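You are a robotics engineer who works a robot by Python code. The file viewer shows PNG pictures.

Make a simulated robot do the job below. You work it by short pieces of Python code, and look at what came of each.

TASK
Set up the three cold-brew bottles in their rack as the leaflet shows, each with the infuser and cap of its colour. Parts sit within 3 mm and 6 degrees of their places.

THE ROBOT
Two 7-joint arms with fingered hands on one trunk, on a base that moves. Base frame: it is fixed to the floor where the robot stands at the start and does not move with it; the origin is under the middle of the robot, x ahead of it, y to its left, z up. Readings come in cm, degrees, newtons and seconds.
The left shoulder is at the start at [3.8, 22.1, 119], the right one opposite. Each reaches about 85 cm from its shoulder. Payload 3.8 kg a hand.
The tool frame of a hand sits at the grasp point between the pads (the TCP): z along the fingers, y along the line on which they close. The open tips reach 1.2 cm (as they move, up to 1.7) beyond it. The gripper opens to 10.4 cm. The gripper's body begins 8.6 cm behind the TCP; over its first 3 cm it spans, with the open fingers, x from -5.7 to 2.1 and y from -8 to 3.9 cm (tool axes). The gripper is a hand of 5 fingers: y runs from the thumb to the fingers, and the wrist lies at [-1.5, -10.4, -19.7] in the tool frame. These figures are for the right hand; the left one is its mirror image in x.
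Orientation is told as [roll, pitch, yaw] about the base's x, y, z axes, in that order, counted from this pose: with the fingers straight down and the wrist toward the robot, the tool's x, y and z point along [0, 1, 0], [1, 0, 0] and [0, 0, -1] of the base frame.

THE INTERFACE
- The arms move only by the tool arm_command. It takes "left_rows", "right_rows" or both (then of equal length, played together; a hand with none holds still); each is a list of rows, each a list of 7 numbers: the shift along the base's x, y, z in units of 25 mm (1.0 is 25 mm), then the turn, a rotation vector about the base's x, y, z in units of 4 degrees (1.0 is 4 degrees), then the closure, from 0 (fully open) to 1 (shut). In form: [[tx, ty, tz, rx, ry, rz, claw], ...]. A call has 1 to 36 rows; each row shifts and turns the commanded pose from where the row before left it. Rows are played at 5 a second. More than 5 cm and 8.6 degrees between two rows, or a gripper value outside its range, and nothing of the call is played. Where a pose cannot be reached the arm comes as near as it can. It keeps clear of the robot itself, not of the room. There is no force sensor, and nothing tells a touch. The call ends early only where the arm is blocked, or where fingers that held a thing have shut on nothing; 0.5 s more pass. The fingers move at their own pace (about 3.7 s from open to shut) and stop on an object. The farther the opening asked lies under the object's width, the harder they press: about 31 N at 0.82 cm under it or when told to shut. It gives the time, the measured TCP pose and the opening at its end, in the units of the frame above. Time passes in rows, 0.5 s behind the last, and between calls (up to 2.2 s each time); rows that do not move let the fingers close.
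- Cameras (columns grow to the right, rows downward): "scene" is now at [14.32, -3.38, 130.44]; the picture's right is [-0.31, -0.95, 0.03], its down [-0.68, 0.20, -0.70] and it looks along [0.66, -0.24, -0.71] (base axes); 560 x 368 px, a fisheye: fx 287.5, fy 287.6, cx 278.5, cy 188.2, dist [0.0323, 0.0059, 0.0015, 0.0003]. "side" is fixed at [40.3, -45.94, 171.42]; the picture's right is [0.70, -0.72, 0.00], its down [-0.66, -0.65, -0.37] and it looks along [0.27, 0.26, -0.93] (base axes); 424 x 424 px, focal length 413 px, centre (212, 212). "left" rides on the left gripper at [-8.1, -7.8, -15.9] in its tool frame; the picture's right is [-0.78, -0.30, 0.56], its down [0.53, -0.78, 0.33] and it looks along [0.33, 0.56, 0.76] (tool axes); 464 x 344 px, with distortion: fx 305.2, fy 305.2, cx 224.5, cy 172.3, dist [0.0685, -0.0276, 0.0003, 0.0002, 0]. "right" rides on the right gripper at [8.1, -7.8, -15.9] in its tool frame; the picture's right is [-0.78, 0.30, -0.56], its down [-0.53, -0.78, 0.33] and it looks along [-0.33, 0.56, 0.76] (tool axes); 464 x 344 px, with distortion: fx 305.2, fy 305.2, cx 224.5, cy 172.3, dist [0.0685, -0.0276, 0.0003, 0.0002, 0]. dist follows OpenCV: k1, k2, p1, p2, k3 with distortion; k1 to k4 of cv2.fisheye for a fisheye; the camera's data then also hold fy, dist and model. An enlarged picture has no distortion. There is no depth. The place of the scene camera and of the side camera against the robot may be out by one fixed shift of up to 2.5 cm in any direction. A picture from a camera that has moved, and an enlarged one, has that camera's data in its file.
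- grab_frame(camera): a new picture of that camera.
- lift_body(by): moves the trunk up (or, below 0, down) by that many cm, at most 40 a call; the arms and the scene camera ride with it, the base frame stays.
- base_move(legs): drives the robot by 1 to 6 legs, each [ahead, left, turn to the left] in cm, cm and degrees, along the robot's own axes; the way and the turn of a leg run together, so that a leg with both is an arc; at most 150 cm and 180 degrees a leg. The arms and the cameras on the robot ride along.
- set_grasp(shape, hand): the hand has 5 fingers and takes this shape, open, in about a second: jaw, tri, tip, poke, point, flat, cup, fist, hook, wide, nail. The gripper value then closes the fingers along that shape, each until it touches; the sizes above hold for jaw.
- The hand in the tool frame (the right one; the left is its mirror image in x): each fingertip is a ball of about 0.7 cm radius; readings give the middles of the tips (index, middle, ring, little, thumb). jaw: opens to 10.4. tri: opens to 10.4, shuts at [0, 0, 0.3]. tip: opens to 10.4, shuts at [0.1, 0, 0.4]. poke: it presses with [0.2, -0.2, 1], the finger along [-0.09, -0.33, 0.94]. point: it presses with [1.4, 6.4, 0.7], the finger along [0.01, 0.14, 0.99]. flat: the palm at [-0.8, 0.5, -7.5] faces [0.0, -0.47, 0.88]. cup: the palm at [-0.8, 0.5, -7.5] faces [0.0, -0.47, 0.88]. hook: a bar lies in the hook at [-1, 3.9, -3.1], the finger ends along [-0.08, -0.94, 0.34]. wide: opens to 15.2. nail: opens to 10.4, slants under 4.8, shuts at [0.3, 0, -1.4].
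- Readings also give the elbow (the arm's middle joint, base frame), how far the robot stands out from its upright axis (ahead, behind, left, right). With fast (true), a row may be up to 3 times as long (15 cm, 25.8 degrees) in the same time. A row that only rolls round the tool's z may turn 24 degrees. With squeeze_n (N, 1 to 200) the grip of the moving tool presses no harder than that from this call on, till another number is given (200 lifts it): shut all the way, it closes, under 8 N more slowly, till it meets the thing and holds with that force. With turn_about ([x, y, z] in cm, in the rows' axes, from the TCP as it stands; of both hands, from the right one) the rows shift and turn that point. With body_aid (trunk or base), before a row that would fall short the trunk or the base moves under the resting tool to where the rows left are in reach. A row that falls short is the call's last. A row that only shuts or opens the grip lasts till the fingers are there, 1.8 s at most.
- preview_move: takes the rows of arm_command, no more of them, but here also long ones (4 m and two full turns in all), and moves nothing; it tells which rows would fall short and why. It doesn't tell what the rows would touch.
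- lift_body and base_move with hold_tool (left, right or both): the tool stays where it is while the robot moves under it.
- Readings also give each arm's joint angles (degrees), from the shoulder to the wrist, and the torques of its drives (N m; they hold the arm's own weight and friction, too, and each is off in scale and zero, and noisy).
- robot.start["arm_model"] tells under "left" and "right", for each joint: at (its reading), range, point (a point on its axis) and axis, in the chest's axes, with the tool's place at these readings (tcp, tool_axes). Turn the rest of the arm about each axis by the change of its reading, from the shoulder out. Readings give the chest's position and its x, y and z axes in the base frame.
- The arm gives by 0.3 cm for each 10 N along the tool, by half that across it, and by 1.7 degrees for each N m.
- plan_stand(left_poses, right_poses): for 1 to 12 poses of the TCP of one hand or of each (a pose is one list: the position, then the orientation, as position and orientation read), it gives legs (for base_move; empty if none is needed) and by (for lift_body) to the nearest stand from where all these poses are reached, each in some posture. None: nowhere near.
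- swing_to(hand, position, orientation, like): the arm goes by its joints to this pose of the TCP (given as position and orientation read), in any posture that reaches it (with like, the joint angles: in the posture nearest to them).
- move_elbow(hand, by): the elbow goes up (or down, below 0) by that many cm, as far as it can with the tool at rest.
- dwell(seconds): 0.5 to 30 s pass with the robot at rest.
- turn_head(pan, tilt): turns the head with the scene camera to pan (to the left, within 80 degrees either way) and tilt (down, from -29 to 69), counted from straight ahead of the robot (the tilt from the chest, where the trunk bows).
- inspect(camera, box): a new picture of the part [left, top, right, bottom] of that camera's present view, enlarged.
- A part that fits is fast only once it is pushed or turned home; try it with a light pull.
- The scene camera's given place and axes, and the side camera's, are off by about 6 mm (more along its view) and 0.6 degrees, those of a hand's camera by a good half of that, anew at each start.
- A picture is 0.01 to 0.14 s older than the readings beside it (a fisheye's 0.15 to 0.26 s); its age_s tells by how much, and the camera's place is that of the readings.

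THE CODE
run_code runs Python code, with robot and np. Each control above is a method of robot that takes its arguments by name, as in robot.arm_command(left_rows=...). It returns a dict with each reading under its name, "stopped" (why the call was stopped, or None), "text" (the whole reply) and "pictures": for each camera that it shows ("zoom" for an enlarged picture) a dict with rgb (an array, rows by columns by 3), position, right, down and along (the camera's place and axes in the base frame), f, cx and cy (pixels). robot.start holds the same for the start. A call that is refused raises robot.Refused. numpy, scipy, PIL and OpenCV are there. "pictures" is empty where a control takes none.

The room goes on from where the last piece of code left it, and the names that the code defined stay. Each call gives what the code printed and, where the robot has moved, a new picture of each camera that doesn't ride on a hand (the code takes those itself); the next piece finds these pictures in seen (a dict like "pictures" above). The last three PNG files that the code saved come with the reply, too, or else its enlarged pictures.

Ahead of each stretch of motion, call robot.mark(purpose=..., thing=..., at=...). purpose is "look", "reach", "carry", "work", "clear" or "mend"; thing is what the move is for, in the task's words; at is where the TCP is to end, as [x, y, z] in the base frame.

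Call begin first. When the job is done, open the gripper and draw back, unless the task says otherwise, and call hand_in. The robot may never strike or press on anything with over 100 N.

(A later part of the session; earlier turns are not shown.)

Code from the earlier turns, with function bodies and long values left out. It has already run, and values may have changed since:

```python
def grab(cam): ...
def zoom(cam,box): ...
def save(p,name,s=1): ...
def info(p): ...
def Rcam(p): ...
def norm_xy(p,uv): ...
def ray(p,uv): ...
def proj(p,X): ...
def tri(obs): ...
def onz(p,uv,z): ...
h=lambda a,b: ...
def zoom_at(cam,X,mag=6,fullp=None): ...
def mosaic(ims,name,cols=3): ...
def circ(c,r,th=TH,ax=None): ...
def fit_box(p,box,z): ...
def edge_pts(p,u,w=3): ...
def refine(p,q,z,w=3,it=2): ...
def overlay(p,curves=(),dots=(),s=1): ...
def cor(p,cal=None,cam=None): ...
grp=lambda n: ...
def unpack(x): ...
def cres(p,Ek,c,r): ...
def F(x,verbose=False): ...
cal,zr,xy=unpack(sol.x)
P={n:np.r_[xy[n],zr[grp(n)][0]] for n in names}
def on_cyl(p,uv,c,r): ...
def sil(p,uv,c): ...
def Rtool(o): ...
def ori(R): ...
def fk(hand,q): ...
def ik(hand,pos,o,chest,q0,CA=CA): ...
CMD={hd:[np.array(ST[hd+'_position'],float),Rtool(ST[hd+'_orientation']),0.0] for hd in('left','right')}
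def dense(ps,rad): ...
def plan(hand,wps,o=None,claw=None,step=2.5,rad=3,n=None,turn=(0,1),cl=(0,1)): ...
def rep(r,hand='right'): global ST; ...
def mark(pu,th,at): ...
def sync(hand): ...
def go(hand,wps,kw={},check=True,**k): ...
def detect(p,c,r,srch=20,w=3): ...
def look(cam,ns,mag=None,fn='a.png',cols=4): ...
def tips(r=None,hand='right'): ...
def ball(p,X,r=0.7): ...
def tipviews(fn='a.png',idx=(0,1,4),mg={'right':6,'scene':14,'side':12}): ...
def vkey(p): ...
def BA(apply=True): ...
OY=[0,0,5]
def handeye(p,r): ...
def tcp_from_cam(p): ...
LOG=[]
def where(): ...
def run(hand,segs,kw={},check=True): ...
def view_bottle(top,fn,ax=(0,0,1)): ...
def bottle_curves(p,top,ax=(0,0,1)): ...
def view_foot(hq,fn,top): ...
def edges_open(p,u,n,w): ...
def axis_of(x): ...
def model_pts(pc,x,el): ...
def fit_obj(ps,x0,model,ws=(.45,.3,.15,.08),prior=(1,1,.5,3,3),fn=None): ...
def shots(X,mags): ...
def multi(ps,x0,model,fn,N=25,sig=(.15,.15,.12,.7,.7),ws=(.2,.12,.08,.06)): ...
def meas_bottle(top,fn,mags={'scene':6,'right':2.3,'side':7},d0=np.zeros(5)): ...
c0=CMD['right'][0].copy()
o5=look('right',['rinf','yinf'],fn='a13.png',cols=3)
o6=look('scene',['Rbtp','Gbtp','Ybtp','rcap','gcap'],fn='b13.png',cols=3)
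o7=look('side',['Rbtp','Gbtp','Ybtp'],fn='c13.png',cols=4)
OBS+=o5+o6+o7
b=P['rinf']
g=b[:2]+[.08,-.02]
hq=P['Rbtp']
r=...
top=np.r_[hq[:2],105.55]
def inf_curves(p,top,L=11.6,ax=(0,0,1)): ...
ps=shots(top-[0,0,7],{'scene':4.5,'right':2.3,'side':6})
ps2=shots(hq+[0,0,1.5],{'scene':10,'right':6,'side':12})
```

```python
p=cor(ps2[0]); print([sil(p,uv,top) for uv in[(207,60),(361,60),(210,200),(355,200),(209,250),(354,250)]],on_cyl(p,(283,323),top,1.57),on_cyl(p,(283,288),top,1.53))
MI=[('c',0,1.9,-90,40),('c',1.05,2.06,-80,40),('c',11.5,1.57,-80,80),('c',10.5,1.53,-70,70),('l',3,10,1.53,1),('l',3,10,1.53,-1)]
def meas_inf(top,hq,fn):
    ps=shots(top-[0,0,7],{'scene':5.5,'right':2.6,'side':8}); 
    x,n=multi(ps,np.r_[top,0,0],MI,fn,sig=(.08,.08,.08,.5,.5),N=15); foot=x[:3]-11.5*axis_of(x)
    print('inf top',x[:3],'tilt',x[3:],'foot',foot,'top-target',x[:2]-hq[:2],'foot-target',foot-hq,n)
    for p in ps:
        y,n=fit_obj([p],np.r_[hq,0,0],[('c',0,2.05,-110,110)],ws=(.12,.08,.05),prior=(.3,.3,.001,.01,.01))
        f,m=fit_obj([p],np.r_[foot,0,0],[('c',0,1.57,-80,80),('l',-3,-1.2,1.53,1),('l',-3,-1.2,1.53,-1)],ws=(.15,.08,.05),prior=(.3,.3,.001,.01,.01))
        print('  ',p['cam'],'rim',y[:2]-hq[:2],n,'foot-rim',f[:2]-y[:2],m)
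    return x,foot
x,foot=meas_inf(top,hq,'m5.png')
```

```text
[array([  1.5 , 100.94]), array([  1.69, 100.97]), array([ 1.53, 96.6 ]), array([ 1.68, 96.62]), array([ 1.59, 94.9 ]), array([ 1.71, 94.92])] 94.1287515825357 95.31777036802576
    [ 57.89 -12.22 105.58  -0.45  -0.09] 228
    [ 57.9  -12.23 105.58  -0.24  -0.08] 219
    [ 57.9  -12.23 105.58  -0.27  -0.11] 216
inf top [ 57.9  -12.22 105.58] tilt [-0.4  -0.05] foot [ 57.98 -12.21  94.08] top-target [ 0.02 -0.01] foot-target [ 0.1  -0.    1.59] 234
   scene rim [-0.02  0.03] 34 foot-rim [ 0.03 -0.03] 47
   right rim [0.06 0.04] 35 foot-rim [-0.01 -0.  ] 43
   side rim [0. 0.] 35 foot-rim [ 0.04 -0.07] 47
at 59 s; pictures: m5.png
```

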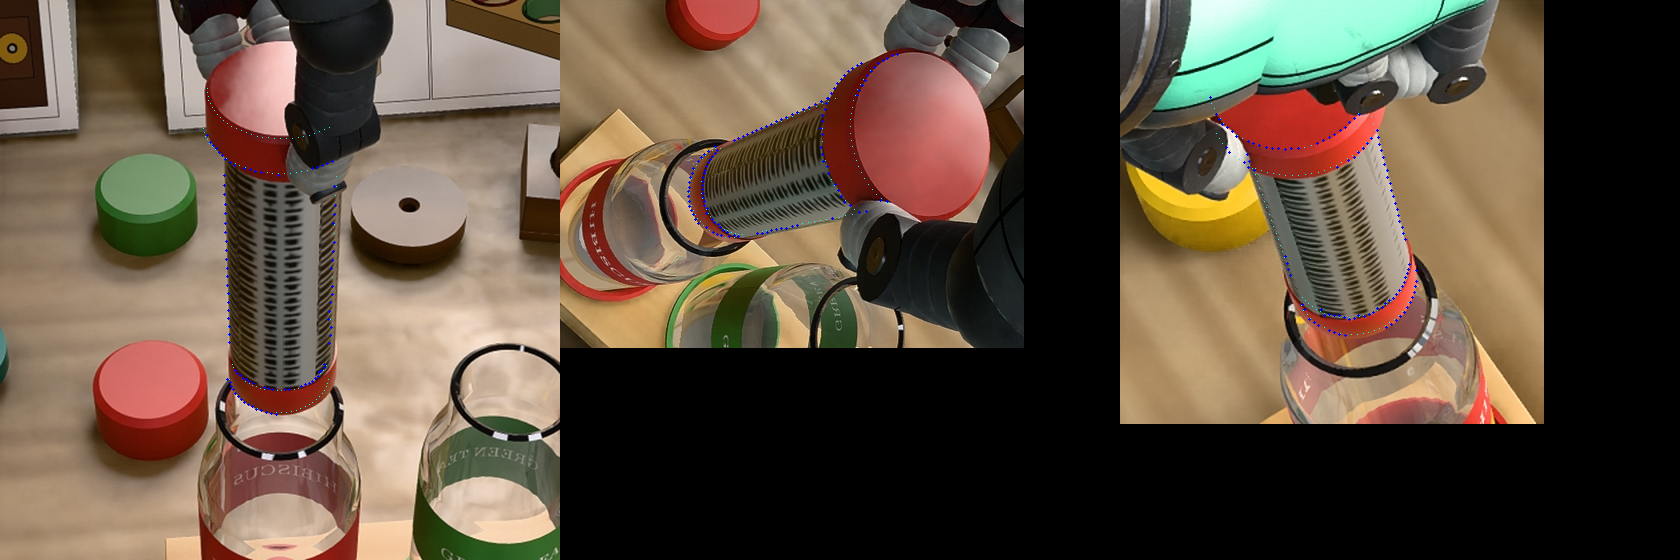

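```python
MI=[('c',0,1.9,-90,40),('c',1.05,2.06,-80,40),('c',11.4,1.65,-80,80),('c',10.2,1.6,-70,70),('l',3,10,1.6,1),('l',3,10,1.6,-1)]
def meas_inf(top,hq,fn):
    ps=shots(top-[0,0,7],{'scene':5.5,'right':2.6,'side':8}); 
    x,n=multi(ps,np.r_[top,0,0],MI,fn,sig=(.08,.08,.08,.6,.6),N=25); foot=x[:3]-11.4*axis_of(x)
    print('inf top',x[:3],'tilt',x[3:],'foot',foot,'top-target',x[:2]-hq[:2],'foot-target',foot-hq,n)
    for p in ps:
        y,n=fit_obj([p],np.r_[hq,0,0],[('c',0,2.05,-110,110)],ws=(.12,.08,.05),prior=(.3,.3,.001,.01,.01))
        f,m=fit_obj([p],np.r_[foot,0,0],[('c',0,1.65,-80,80),('l',-3,-1.3,1.6,1),('l',-3,-1.3,1.6,-1)],ws=(.12,.08,.05),prior=(.3,.3,.001,.01,.01))
        print('  ',p['cam'],'rim',y[:2]-hq[:2],n,'foot-rim',f[:2]-y[:2],m)
    return x,foot
tq=hq[:2]+[-.04,.06]
r=run('right',[dict(wps=[(*tq,104.8),(*tq,102.3)],step=0.7,rad=.3)])
fp=where()
ps2=shots(hq+[0,0,1],{'scene':10,'right':6,'side':12})
mosaic([overlay(p,inf_curves(p,np.r_[hq[:2],102.6])[3:]) for p in ps2],'b16.png')
```

```text
t 61.0 stopped None pos [57.8, -12.17, 102.24] ori [0.1, 0.2, 5.0] gap 3.29 cmd [ 57.84 -12.15 102.3 ] [0. 0. 5.]
  q [55.9, 44.0, -42.9, 130.4, 44.0, -101.0, 54.3] tq [11.07, 2.48, 5.78, 2.6, -0.63, 0.55, 0.03] elbow [35.83, -40.71, 106.22] chest [13.12, 0.05, 119.37]
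  tips [[0.82, 2.23, 0.39], [-0.84, 2.24, 0.42], [-2.54, -0.35, -6.62], [-3.69, -0.71, -7.0], [-0.02, -2.65, 0.4]] 7 rows
read-cmd, cam-cmd [-0.04 -0.02 -0.06  0.1   0.2   0.    0.04 -0.03 -0.19  0.13  0.16  0.09]
at 61 s; pictures: scene, side, b16.png
```

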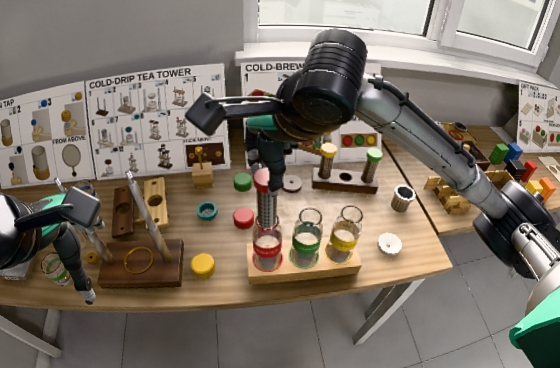

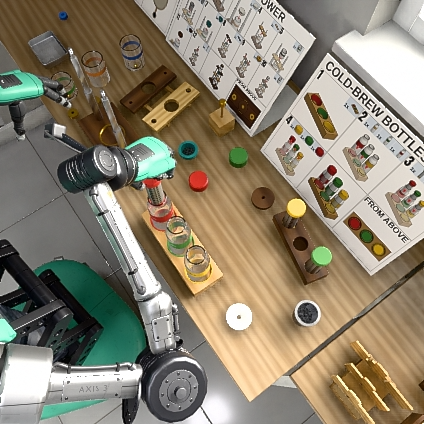

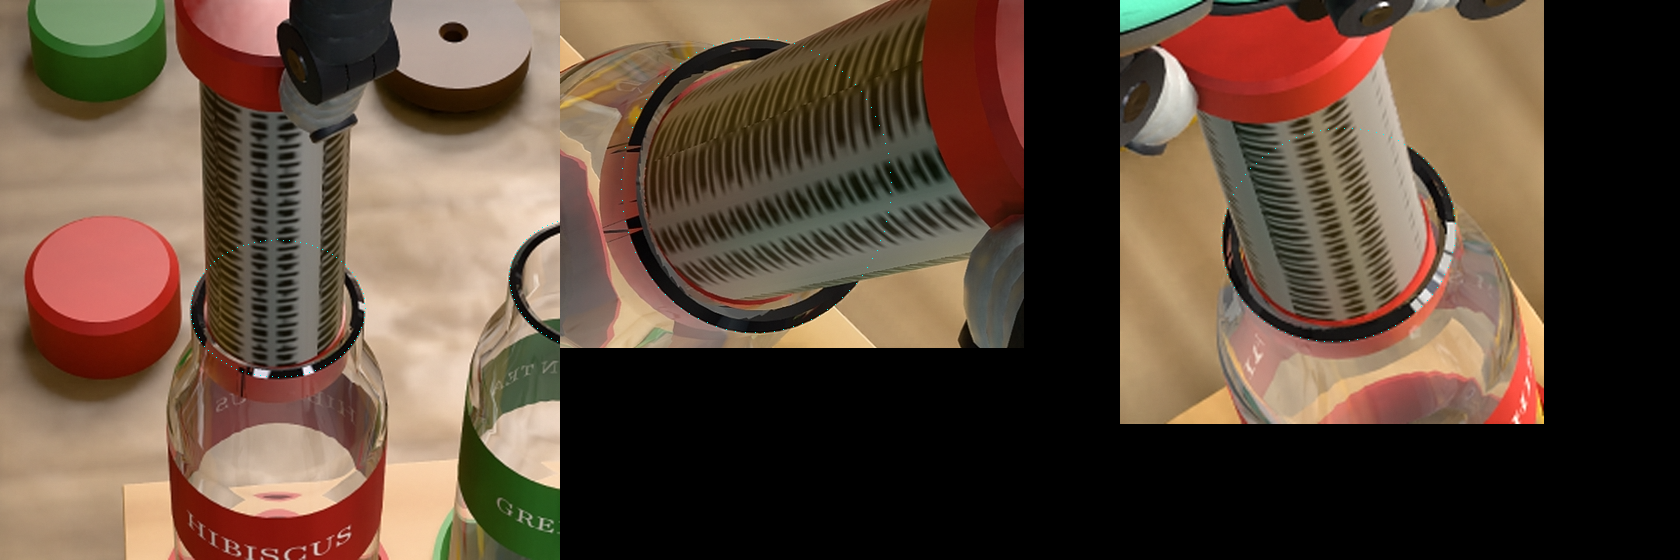

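```python
tq=hq[:2]+[0,.02]
r=run('right',[dict(wps=[(*tq,93.25)],step=1.2)])
fp=where()
ps2=shots(hq+[0,0,0.5],{'scene':12,'right':4,'side':12})
mosaic([overlay(p,inf_curves(p,np.r_[hq[:2],93.68])) for p in ps2],'b17.png')
```

```text
t 63.5 stopped None pos [57.94, -12.12, 93.27] ori [0.1, 0.0, 5.0] gap 3.27 cmd [ 57.88 -12.19  93.25] [0. 0. 5.]
  q [44.8, 47.4, -48.6, 129.5, 32.6, -88.8, 55.5] tq [8.47, 2.99, 4.28, 2.46, -0.35, 0.28, -0.01] elbow [32.05, -42.28, 103.44] chest [13.2, -0.06, 119.24]
  tips [[0.82, 2.23, 0.39], [-0.84, 2.24, 0.42], [-2.54, -0.35, -6.62], [-3.69, -0.71, -7.0], [-0.02, -2.65, 0.4]] 11 rows
read-cmd, cam-cmd [ 0.06  0.07  0.02  0.1   0.    0.   -0.05 -0.1   0.07 -0.04  0.05 -0.15]
at 63 s; pictures: scene, side, b17.png
```

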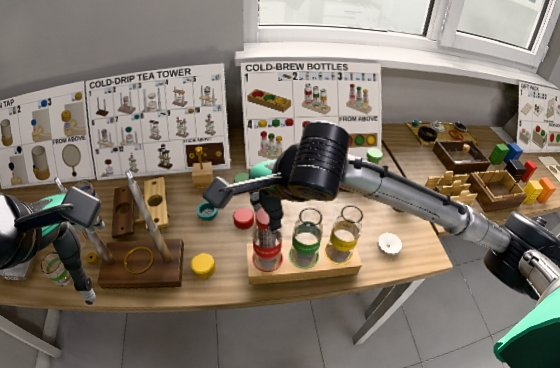

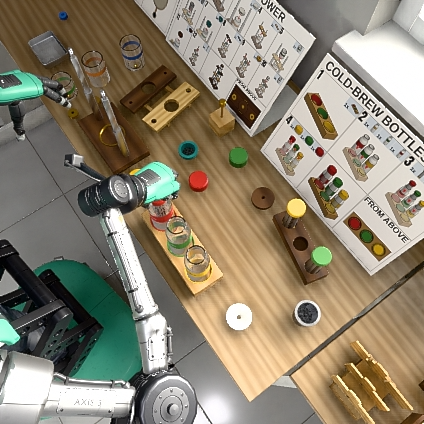

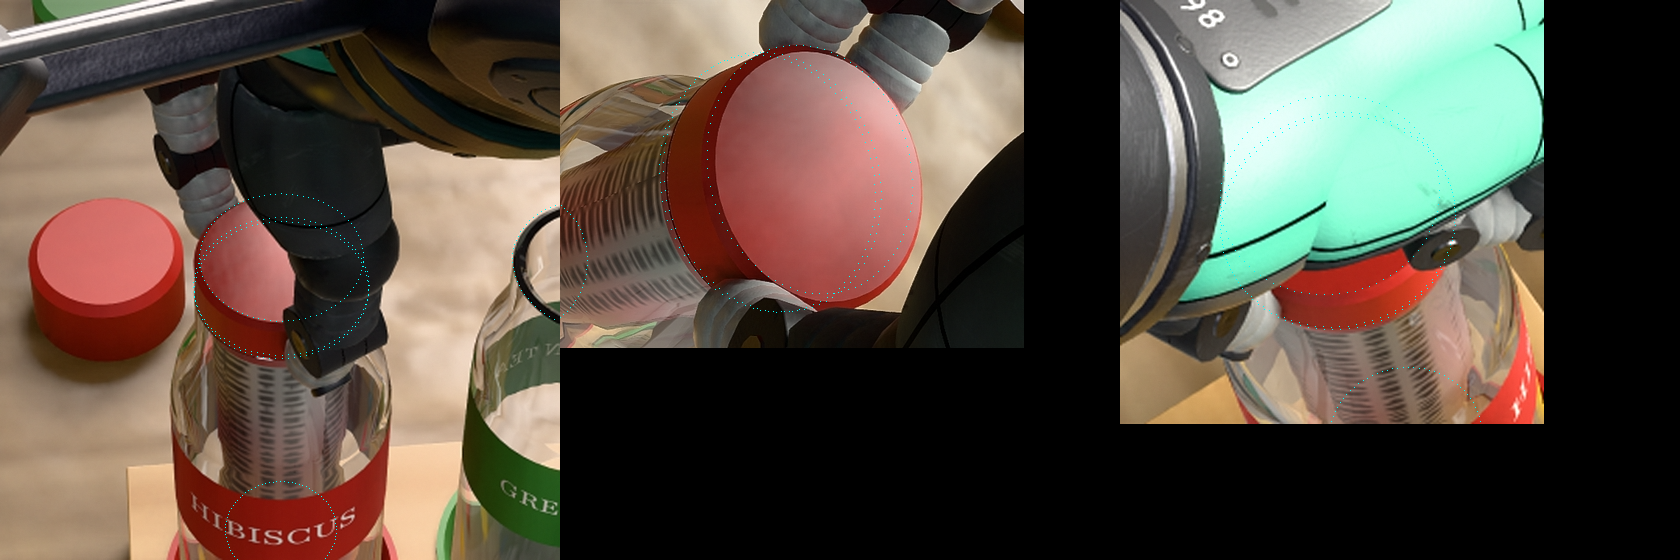

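```python
c0=CMD['right'][0].copy()
mark('clear','red infuser',c0)
r=run('right',[(0.42,1)])
b=P['ginf']; g=b[:2]+[.1,0]
mark('reach','green infuser',(*g,88.23))
r=run('right',[dict(wps=[(c0[0],c0[1],97.8),(*g,94.5),(*g,91)],o=OY,step=3,rad=2.2)])
fp=where()
zr['ins']=np.array([93.6,1.9]); P['Rins']=np.r_[P['Rbtp'][:2],93.6]
o5=look('right',['ginf'],fn='a18.png',cols=3)
o6=look('scene',['Rins','Gbtp'],fn='b18.png',cols=3)
o7=look('side',['Rins','Gbtp'],fn='c18.png',cols=3)
```

```text
t 65.2 stopped None pos [57.97, -12.09, 93.21] ori [0.0, 0.3, 4.9] gap 6.0 cmd [ 57.88 -12.19  93.25] [0. 0. 5.]
  q [44.7, 47.5, -48.7, 129.4, 32.6, -88.7, 55.5] tq [10.62, 2.5, 5.57, 3.58, -0.58, 0.44, 0.01] elbow [32.13, -42.22, 103.48] chest [13.21, 0.11, 119.32]
  tips [[0.95, 3.68, 0.4], [-0.91, 3.74, 0.5], [-2.5, -0.76, -5.77], [-3.62, -0.77, -6.2], [-0.02, -3.93, 0.28]] 1 rows
t 69.8 stopped None pos [74.03, -45.42, 90.77] ori [0.0, 0.3, 4.9] gap 6.0 cmd [ 73.92 -45.45  91.  ] [0. 0. 5.]
  q [49.5, 57.4, -33.5, 71.8, 66.1, -59.6, -4.4] tq [12.96, 7.61, 6.23, 4.02, -0.01, 0.81, 0.08] elbow [31.03, -45.85, 108.27] chest [13.22, 0.1, 119.33]
  tips [[0.95, 3.68, 0.4], [-0.91, 3.74, 0.5], [-2.45, -0.71, -5.58], [-3.62, -0.77, -6.2], [-0.02, -3.93, 0.28]] 21 rows
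read-cmd, cam-cmd [ 0.11  0.03 -0.23  0.    0.3  -0.1  -0.14 -0.02 -0.28  0.01  0.14 -0.02]
right ginf seen [ 73.8 -45.5   1.9] diff [-0.02 -0.04 -0.  ] 78
scene Rins seen [ 57.93 -12.23   1.9 ] diff [ 0.06 -0.02  0.  ] 90
scene Gbtp seen [ 56.36 -19.65   2.04] diff [-0.04  0.02 -0.  ] 78
side Rins seen [ 57.92 -12.19   1.9 ] diff [0.04 0.02 0.  ] 75
side Gbtp seen [ 56.4  -19.68   2.05] diff [-0. -0. -0.] 88
at 70 s; pictures: scene, side, a18.png, b18.png, c18.png
```

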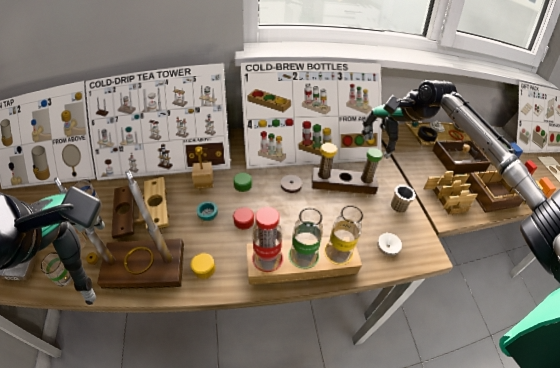

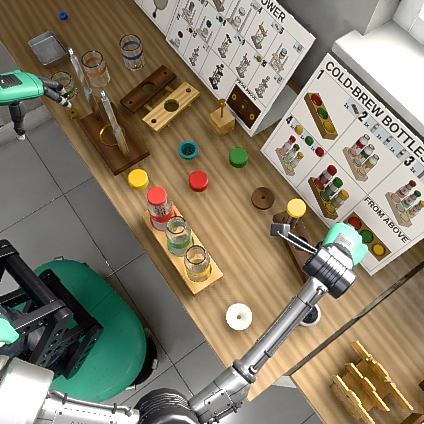

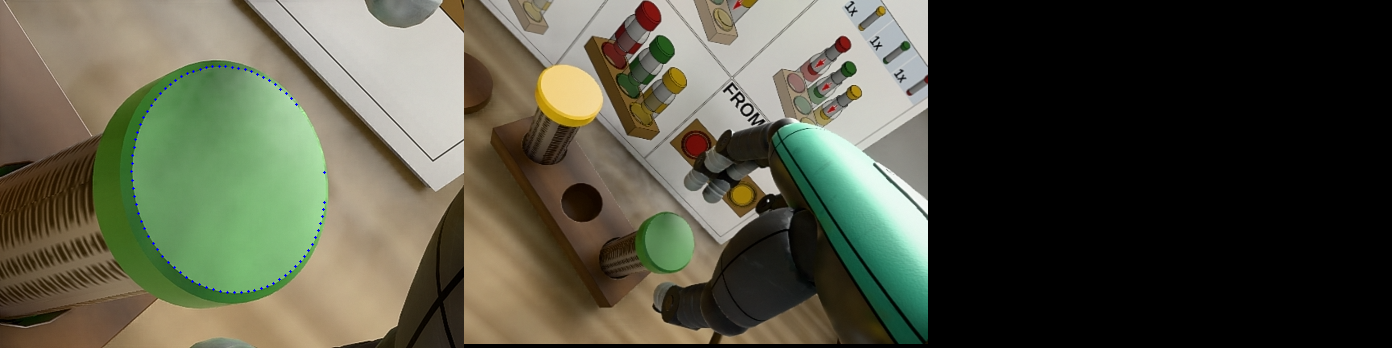

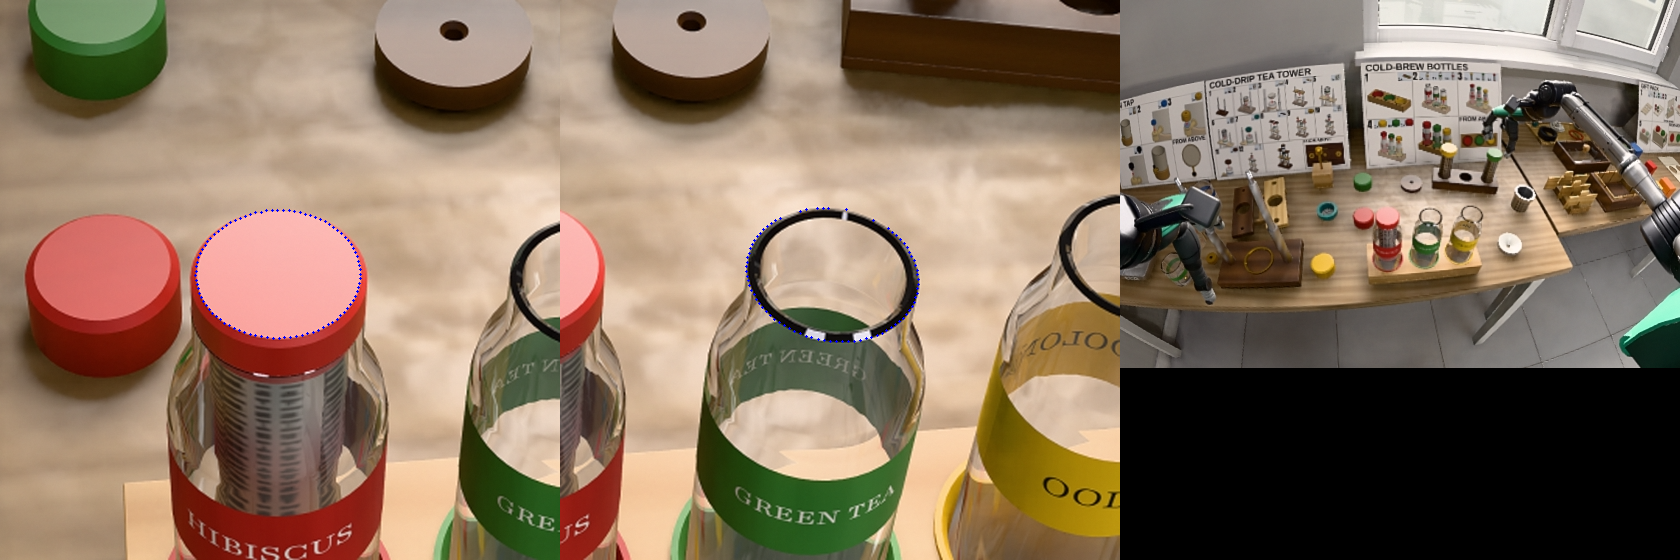

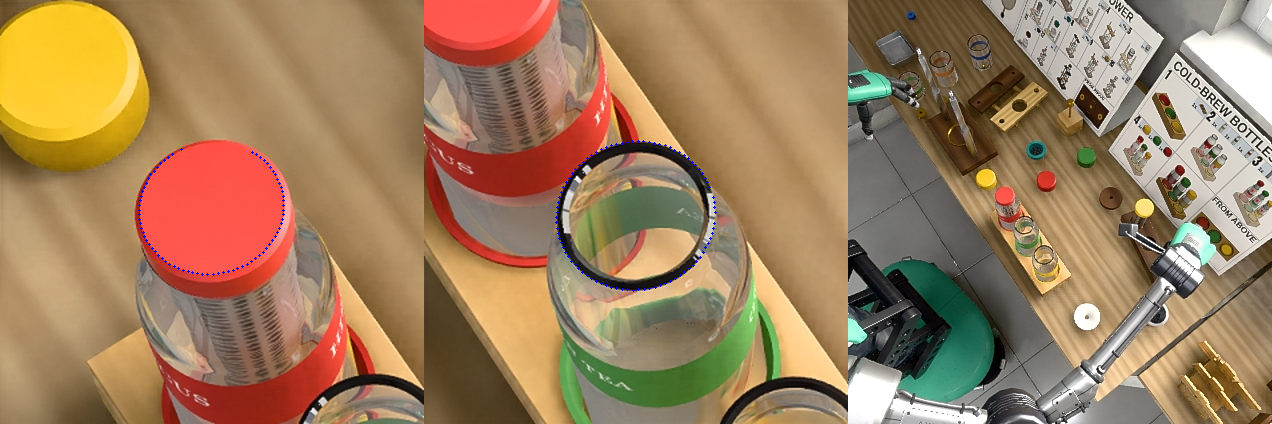

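```python
g=b[:2]+[.06,-.04]; hq=P['Gbtp']
r=run('right',[dict(wps=[(*g,b[2]-0.08)],claw=0.48,step=1.2),(1,2)])
assert 2.9<r['right_finger_gap']<3.7
mark('carry','green infuser',(hq[0],hq[1],93.3))
r=run('right',[dict(wps=[(*g,103),(hq[0]+3.5,hq[1]-4,106.5),(hq[0],hq[1],106.2),(hq[0],hq[1],105.1)],step=2.6,rad=[8,3,.8])])
fp=where()
top=np.r_[hq[:2],105.38]
x,foot=meas_inf(top,hq,'m6.png')
ps2=shots(hq+[0,0,1.5],{'scene':10,'right':6,'side':12})
mosaic([overlay(p,[proj(cor(p),circ(top-[0,0,11.4],1.65)),proj(cor(p),circ(hq,2.05))]) for p in ps2],'b19.png')
```

```text
t 72.6 stopped None pos [73.63, -45.44, 88.0] ori [0.0, 0.3, 4.9] gap 3.25 cmd [ 73.88 -45.49  88.3 ] [0. 0. 5.]
  q [46.9, 56.7, -33.6, 70.6, 66.0, -56.3, -5.3] tq [13.3, 8.0, 6.3, 3.79, 0.08, 0.79, 0.01] elbow [30.72, -45.6, 107.78] chest [13.22, 0.1, 119.32]
  tips [[0.92, 2.3, 0.33], [-0.79, 2.32, 0.44], [-2.58, -0.78, -6.11], [-3.57, -0.86, -6.73], [0.05, -2.43, 0.39]] 6 rows
t 77.7 stopped None pos [56.44, -19.55, 104.82] ori [0.0, 0.3, 4.9] gap 3.24 cmd [ 56.4  -19.67 105.1 ] [0. 0. 5.]
  q [54.0, 62.3, -34.0, 134.7, 58.5, -92.9, 50.4] tq [9.39, 4.49, 5.79, 1.27, -0.61, 0.57, 0.03] elbow [30.07, -47.2, 110.89] chest [13.22, 0.1, 119.34]
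  tips [[0.92, 2.3, 0.33], [-0.85, 2.28, 0.34], [-2.52, -0.41, -6.6], [-3.61, -0.7, -7.14], [0.05, -2.43, 0.39]] 24 rows
read-cmd, cam-cmd [ 0.04  0.12 -0.28  0.    0.3  -0.1  -0.06  0.09 -0.32  0.15  0.16  0.05]
    [ 56.35 -19.55 105.25  -1.08  -0.15] 282
    [ 56.35 -19.55 105.25  -1.02  -0.13] 281
    [ 56.35 -19.55 105.25  -1.07  -0.16] 280
inf top [ 56.35 -19.55 105.23] tilt [-1.03 -0.2 ] foot [ 56.56 -19.51  93.84] top-target [-0.05  0.12] foot-target [0.16 0.16 1.35] 276
   scene rim [-0.03  0.04] 33 foot-rim [0.21 0.1 ] 72
   right rim [-0.03  0.03] 33 foot-rim [0.11 0.13] 56
   side rim [-0.  0.] 35 foot-rim [0.11 0.15] 64
at 78 s; pictures: scene, side, m6.png, b19.png
```

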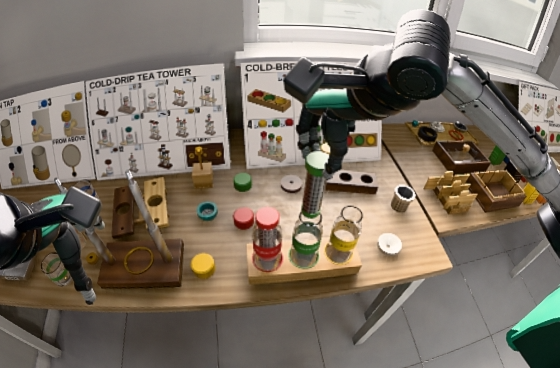

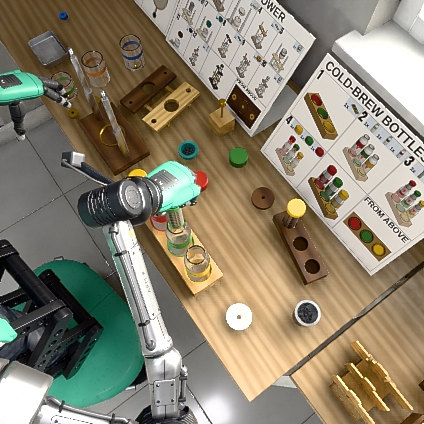

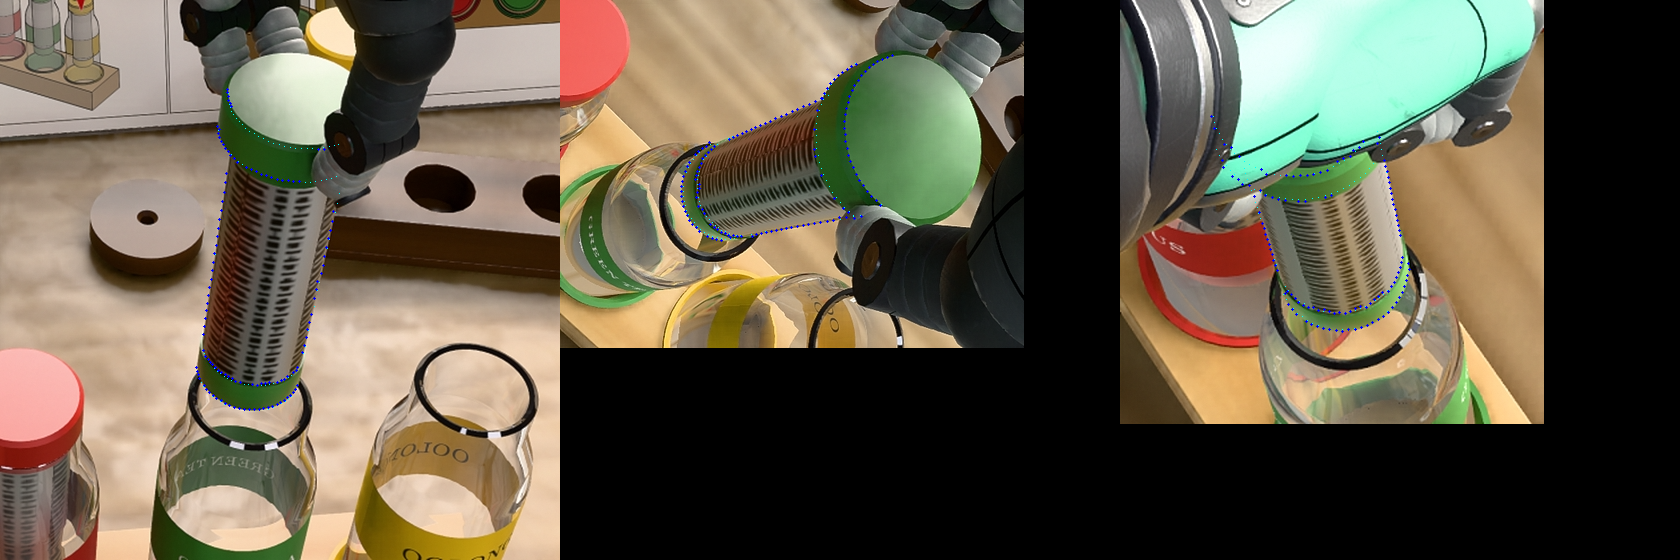

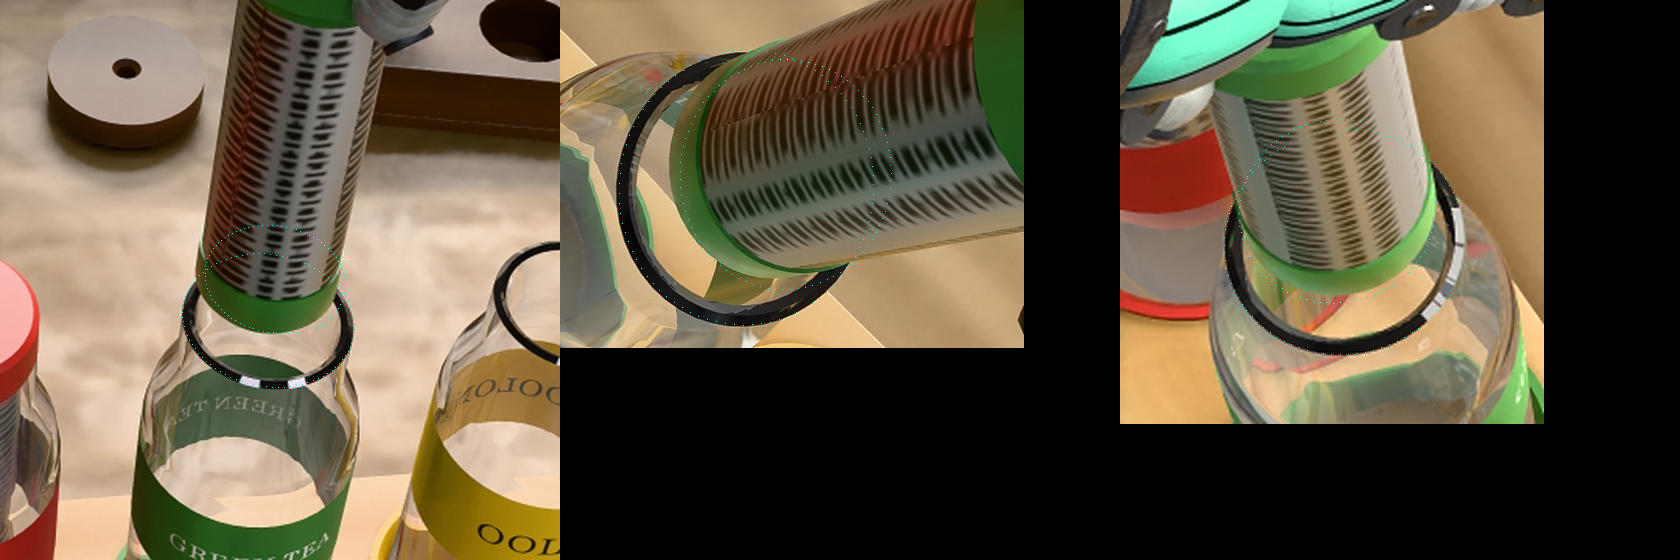

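```python
tq=hq[:2]+[-.14,-.14]
r=run('right',[dict(wps=[(*tq,104.6),(*tq,102.4)],step=0.7,rad=.3)])
fp=where()
ps2=shots(hq+[0,0,1],{'scene':10,'right':6,'side':12})
mosaic([overlay(p,inf_curves(p,np.r_[hq[:2],102.6])[3:]) for p in ps2],'b20.png')
```

```text
t 79.4 stopped None pos [56.36, -19.73, 102.26] ori [0.0, 0.3, 4.9] gap 3.24 cmd [ 56.26 -19.81 102.4 ] [0. 0. 5.]
  q [50.1, 64.9, -35.9, 135.7, 55.5, -88.1, 51.4] tq [8.92, 4.18, 5.81, 1.19, -0.61, 0.57, 0.02] elbow [28.79, -47.57, 111.09] chest [13.08, 0.06, 119.4]
  tips [[0.92, 2.3, 0.33], [-0.85, 2.28, 0.34], [-2.52, -0.41, -6.6], [-3.61, -0.7, -7.14], [0.05, -2.43, 0.39]] 6 rows
read-cmd, cam-cmd [ 0.1   0.08 -0.14  0.    0.3  -0.1   0.02  0.01 -0.2   0.02  0.12 -0.09]
at 79 s; pictures: scene, side, b20.png
```

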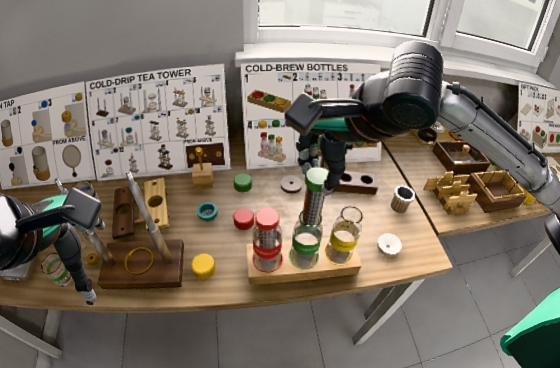

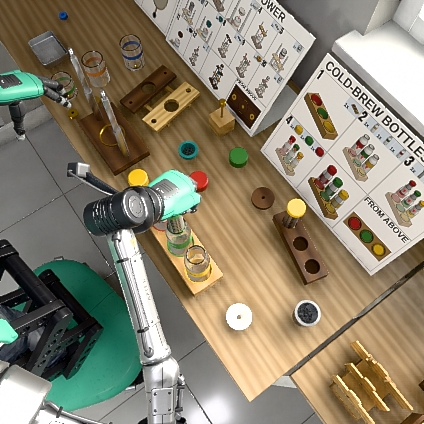

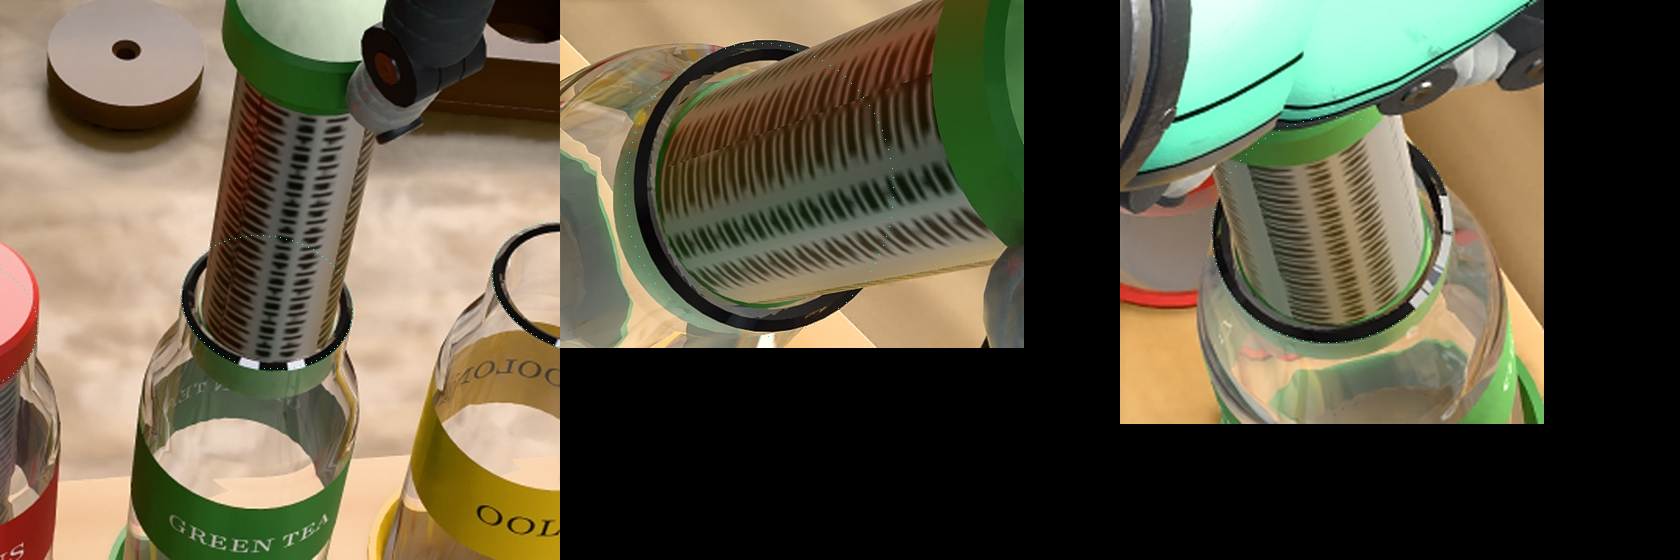

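```python
tq=hq[:2]+[0.02,-.1]
r=run('right',[dict(wps=[(*tq,93.35)],step=1.2)])
fp=where()
ps2=shots(hq+[0,0,0.5],{'scene':12,'right':4,'side':12})
mosaic([overlay(p,inf_curves(p,np.r_[hq[:2],93.6])) for p in ps2],'b21.png')
assert abs(r['right_position'][2]-93.3)<0.3
c0=CMD['right'][0].copy()
mark('clear','green infuser',c0)
r=run('right',[(0.42,1)])
b=P['yinf']; g=b[:2]+[.08,-.02]
mark('reach','yellow infuser',(*g,88.3))
r=run('right',[dict(wps=[(c0[0],c0[1],97.8),(*g,94.5),(*g,91)],o=OY,step=3,rad=2.2)])
fp=where()
P['Gins']=np.r_[P['Gbtp'][:2],93.6]
o7=look('side',['Rins','Gins','Ybtp'],fn='c21.png',cols=4)
o5=look('right',['yinf'],fn='a21.png',cols=3)
o6=look('scene',['Gins','Ybtp'],fn='d21.png',cols=3)
```

```text
t 81.8 stopped None pos [56.48, -19.7, 93.29] ori [0.0, 0.2, 4.9] gap 3.29 cmd [ 56.42 -19.77  93.35] [0. 0. 5.]
  q [38.4, 66.5, -42.0, 134.4, 42.0, -76.2, 53.8] tq [8.19, 4.91, 5.14, 2.24, -0.37, 0.27, 0.02] elbow [26.45, -48.17, 108.95] chest [13.07, 0.06, 119.41]
  tips [[0.92, 2.3, 0.33], [-0.85, 2.28, 0.34], [-2.52, -0.41, -6.6], [-3.61, -0.7, -7.14], [0.05, -2.43, 0.39]] 11 rows
read-cmd, cam-cmd [ 0.06  0.07 -0.06  0.    0.2  -0.1   0.02 -0.02 -0.03  0.07  0.19 -0.06]
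t 83.5 stopped None pos [56.46, -19.72, 93.25] ori [0.0, 0.3, 4.9] gap 5.98 cmd [ 56.42 -19.77  93.35] [0. 0. 5.]
  q [38.4, 66.5, -42.1, 134.4, 41.8, -76.1, 53.9] tq [8.78, 5.15, 6.01, 2.8, -0.54, 0.45, 0.04] elbow [26.49, -48.19, 109.1] chest [13.08, 0.06, 119.4]
  tips [[0.92, 3.68, 0.46], [-0.94, 3.67, 0.37], [-2.53, -0.83, -5.64], [-3.64, -0.79, -6.19], [-0.01, -3.8, 0.27]] 1 rows
t 87.0 stopped None pos [78.79, -34.58, 90.83] ori [-0.1, 0.0, 5.1] gap 5.99 cmd [ 78.76 -34.5   91.  ] [0. 0. 5.]
  q [58.0, 45.2, -41.8, 70.7, 54.2, -61.5, 8.1] tq [15.02, 5.2, 5.91, 4.26, -0.15, 0.84, 0.08] elbow [36.26, -41.17, 106.99] chest [13.21, 0.05, 119.3]
  tips [[0.92, 3.68, 0.46], [-0.94, 3.67, 0.37], [-2.54, -0.68, -5.54], [-3.64, -0.79, -6.19], [-0.01, -3.8, 0.27]] 16 rows
read-cmd, cam-cmd [ 0.03 -0.08 -0.17 -0.1   0.    0.1  -0.08 -0.11 -0.39 -0.2   0.01  0.04]
side Rins seen [ 57.92 -12.19   1.9 ] diff [0.04 0.02 0.  ] 73
side Gins seen [ 56.41 -19.67   1.9 ] diff [0.01 0.   0.  ] 74
side Ybtp seen [ 54.7  -27.12   2.05] diff [ 0. -0. -0.] 87
right yinf seen [ 78.64 -34.34   1.92] diff [-0.04  0.13  0.01] 65
scene Gins seen [ 56.43 -19.7    1.91] diff [ 0.03 -0.03  0.01] 90
scene Ybtp seen [ 54.66 -27.07   2.04] diff [-0.04  0.05 -0.01] 83
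at 87 s; pictures: scene, side, c21.png, a21.png, d21.png
```

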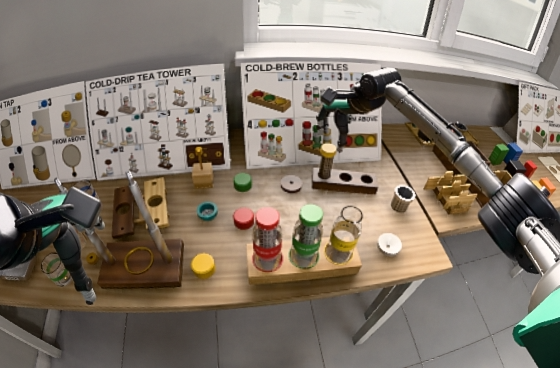

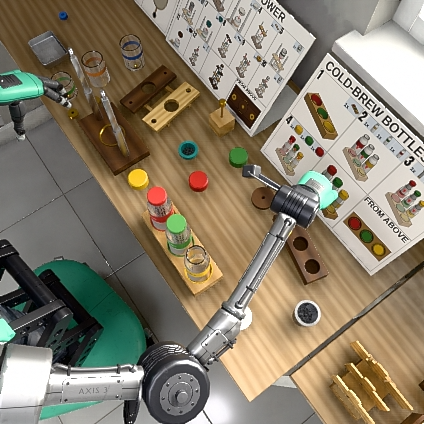

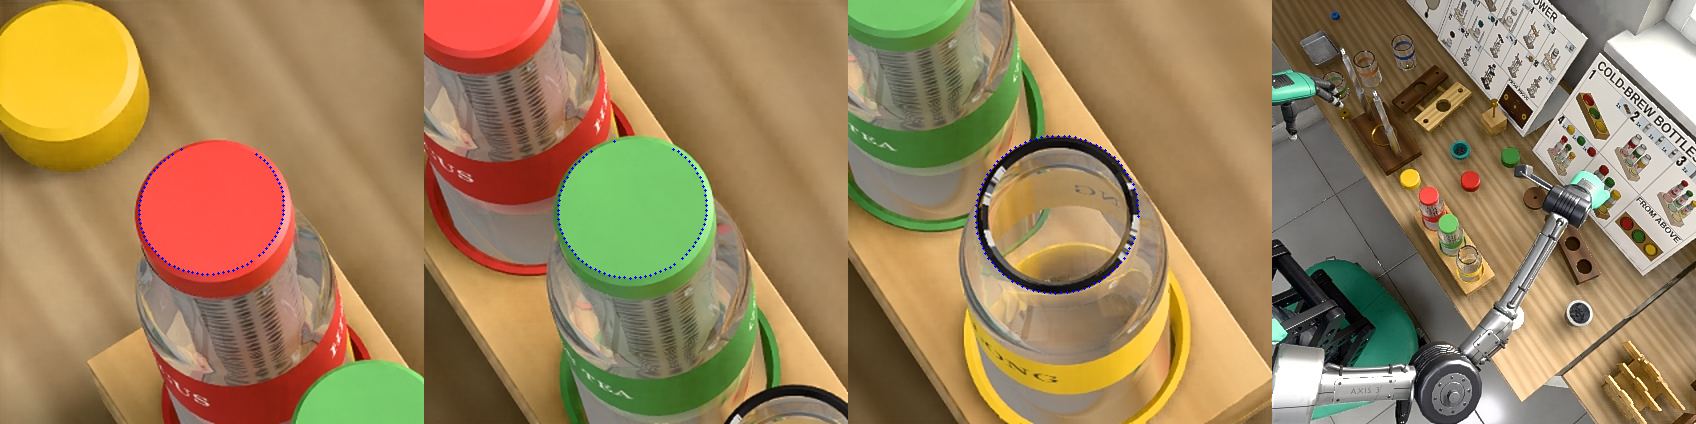

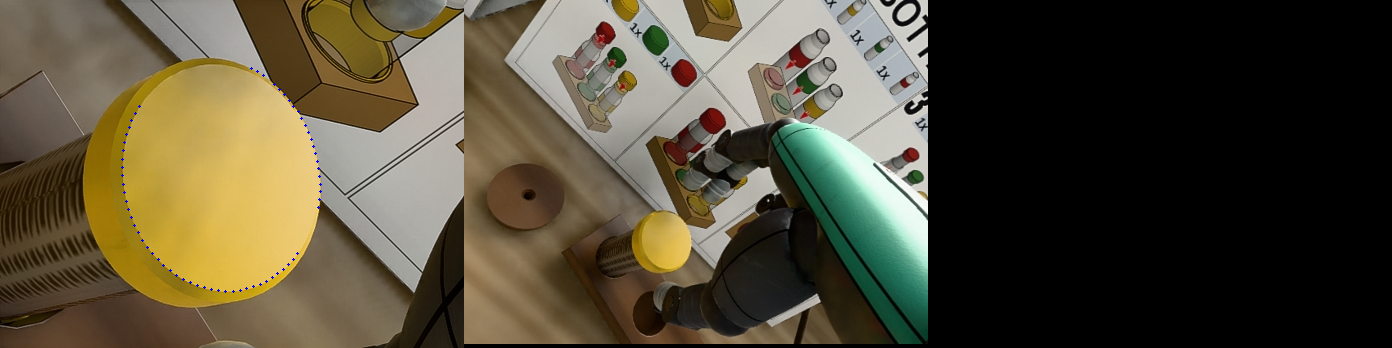

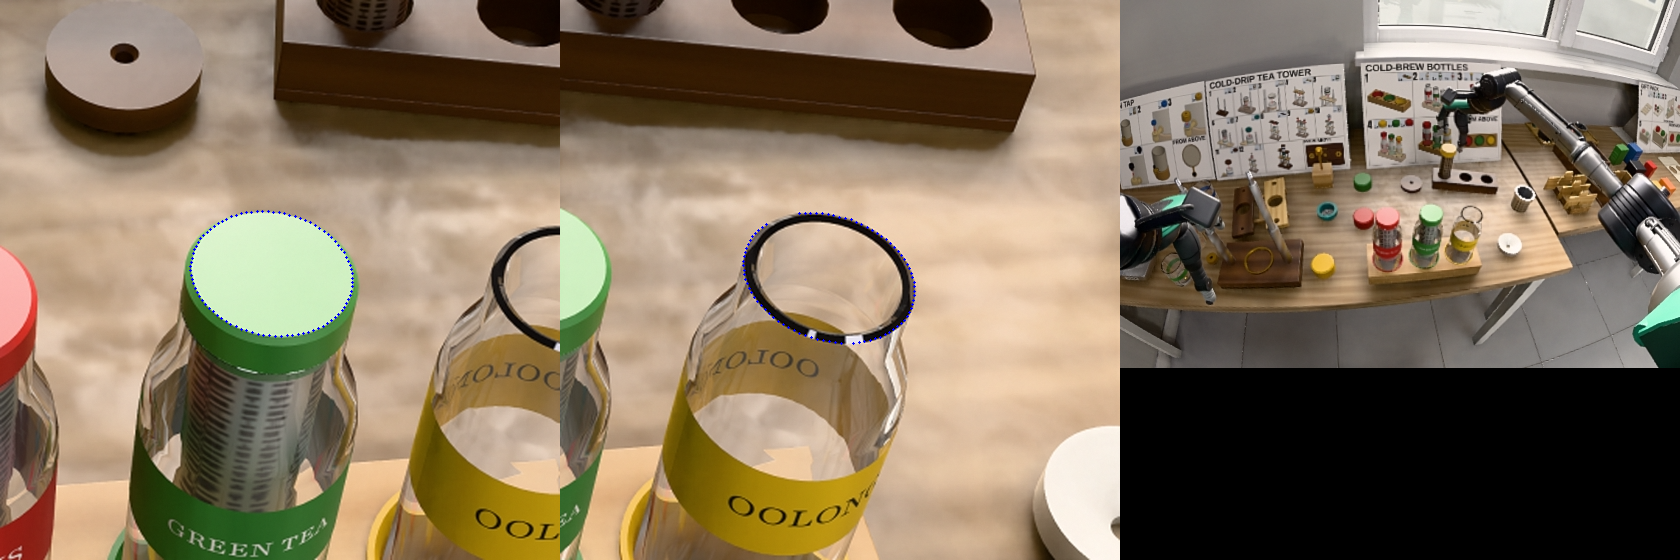

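```python
g=b[:2]+[.05,.06]; hq=P['Ybtp']
r=run('right',[dict(wps=[(*g,b[2]-0.06)],claw=0.48,step=1.2),(1,2)])
assert 2.9<r['right_finger_gap']<3.7
mark('carry','yellow infuser',(hq[0],hq[1],93.35))
t0=hq[:2]+[-.08,-.08]
r=run('right',[dict(wps=[(*g,103),(hq[0]+5,hq[1]-1.5,106.5),(*t0,106.2),(*t0,105.1)],step=2.6,rad=[8,3,.8])])
fp=where()
top=np.r_[hq[:2],105.25]
x,foot=meas_inf(top,hq,'m7.png')
ps2=shots(hq+[0,0,1.5],{'scene':10,'right':6,'side':12})
mosaic([overlay(p,[proj(cor(p),circ(top-[0,0,11.4],1.65)),proj(cor(p),circ(hq,2.05))]) for p in ps2],'b22.png')
```

```text
t 90.0 stopped None pos [78.7, -34.45, 88.19] ori [-0.1, 0.0, 5.0] gap 3.31 cmd [ 78.73 -34.42  88.32] [0. 0. 5.]
  q [55.9, 44.4, -42.1, 69.3, 53.5, -58.6, 7.8] tq [15.79, 4.62, 5.83, 4.41, -0.05, 0.8, 0.02] elbow [36.0, -41.25, 106.36] chest [13.21, 0.04, 119.3]
  tips [[1.04, 2.24, 0.42], [-0.81, 2.32, 0.34], [-2.55, -0.7, -6.24], [-3.65, -0.74, -6.88], [-0.01, -2.71, 0.34]] 6 rows
t 94.7 stopped None pos [54.65, -27.09, 104.97] ori [-0.1, 0.0, 5.0] gap 3.23 cmd [ 54.62 -27.2  105.1 ] [0. 0. 5.]
  q [46.2, 89.6, -28.6, 136.3, 73.1, -71.2, 44.6] tq [6.57, 6.74, 5.95, -0.84, -0.39, 0.68, 0.0] elbow [20.57, -51.51, 119.68] chest [13.19, 0.04, 119.32]
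  tips [[1.04, 2.24, 0.42], [-0.88, 2.14, 0.37], [-2.52, -0.5, -6.42], [-3.68, -0.6, -6.96], [0.15, -2.55, 0.26]] 21 rows
read-cmd, cam-cmd [ 0.03  0.11 -0.13 -0.1   0.    0.   -0.05 -0.09 -0.03 -0.3  -0.03 -0.01]
    [ 54.71 -27.25 104.94  -0.69  -0.32] 210
    [ 54.72 -27.25 104.93  -0.65  -0.24] 207
    [ 54.72 -27.24 104.93  -0.64  -0.22] 204
inf top [ 54.72 -27.25 104.93] tilt [-0.66 -0.28] foot [ 54.85 -27.19  93.53] top-target [ 0.02 -0.13] foot-target [ 0.15 -0.07  1.05] 200
   scene rim [-0.02  0.02] 34 foot-rim [ 0.19 -0.13] 59
   right rim [-0.05  0.05] 11 foot-rim [ 0.19 -0.28] 52
   side rim [0.01 0.01] 30 foot-rim [ 0.15 -0.01] 25
at 95 s; pictures: scene, side, m7.png, b22.png
```

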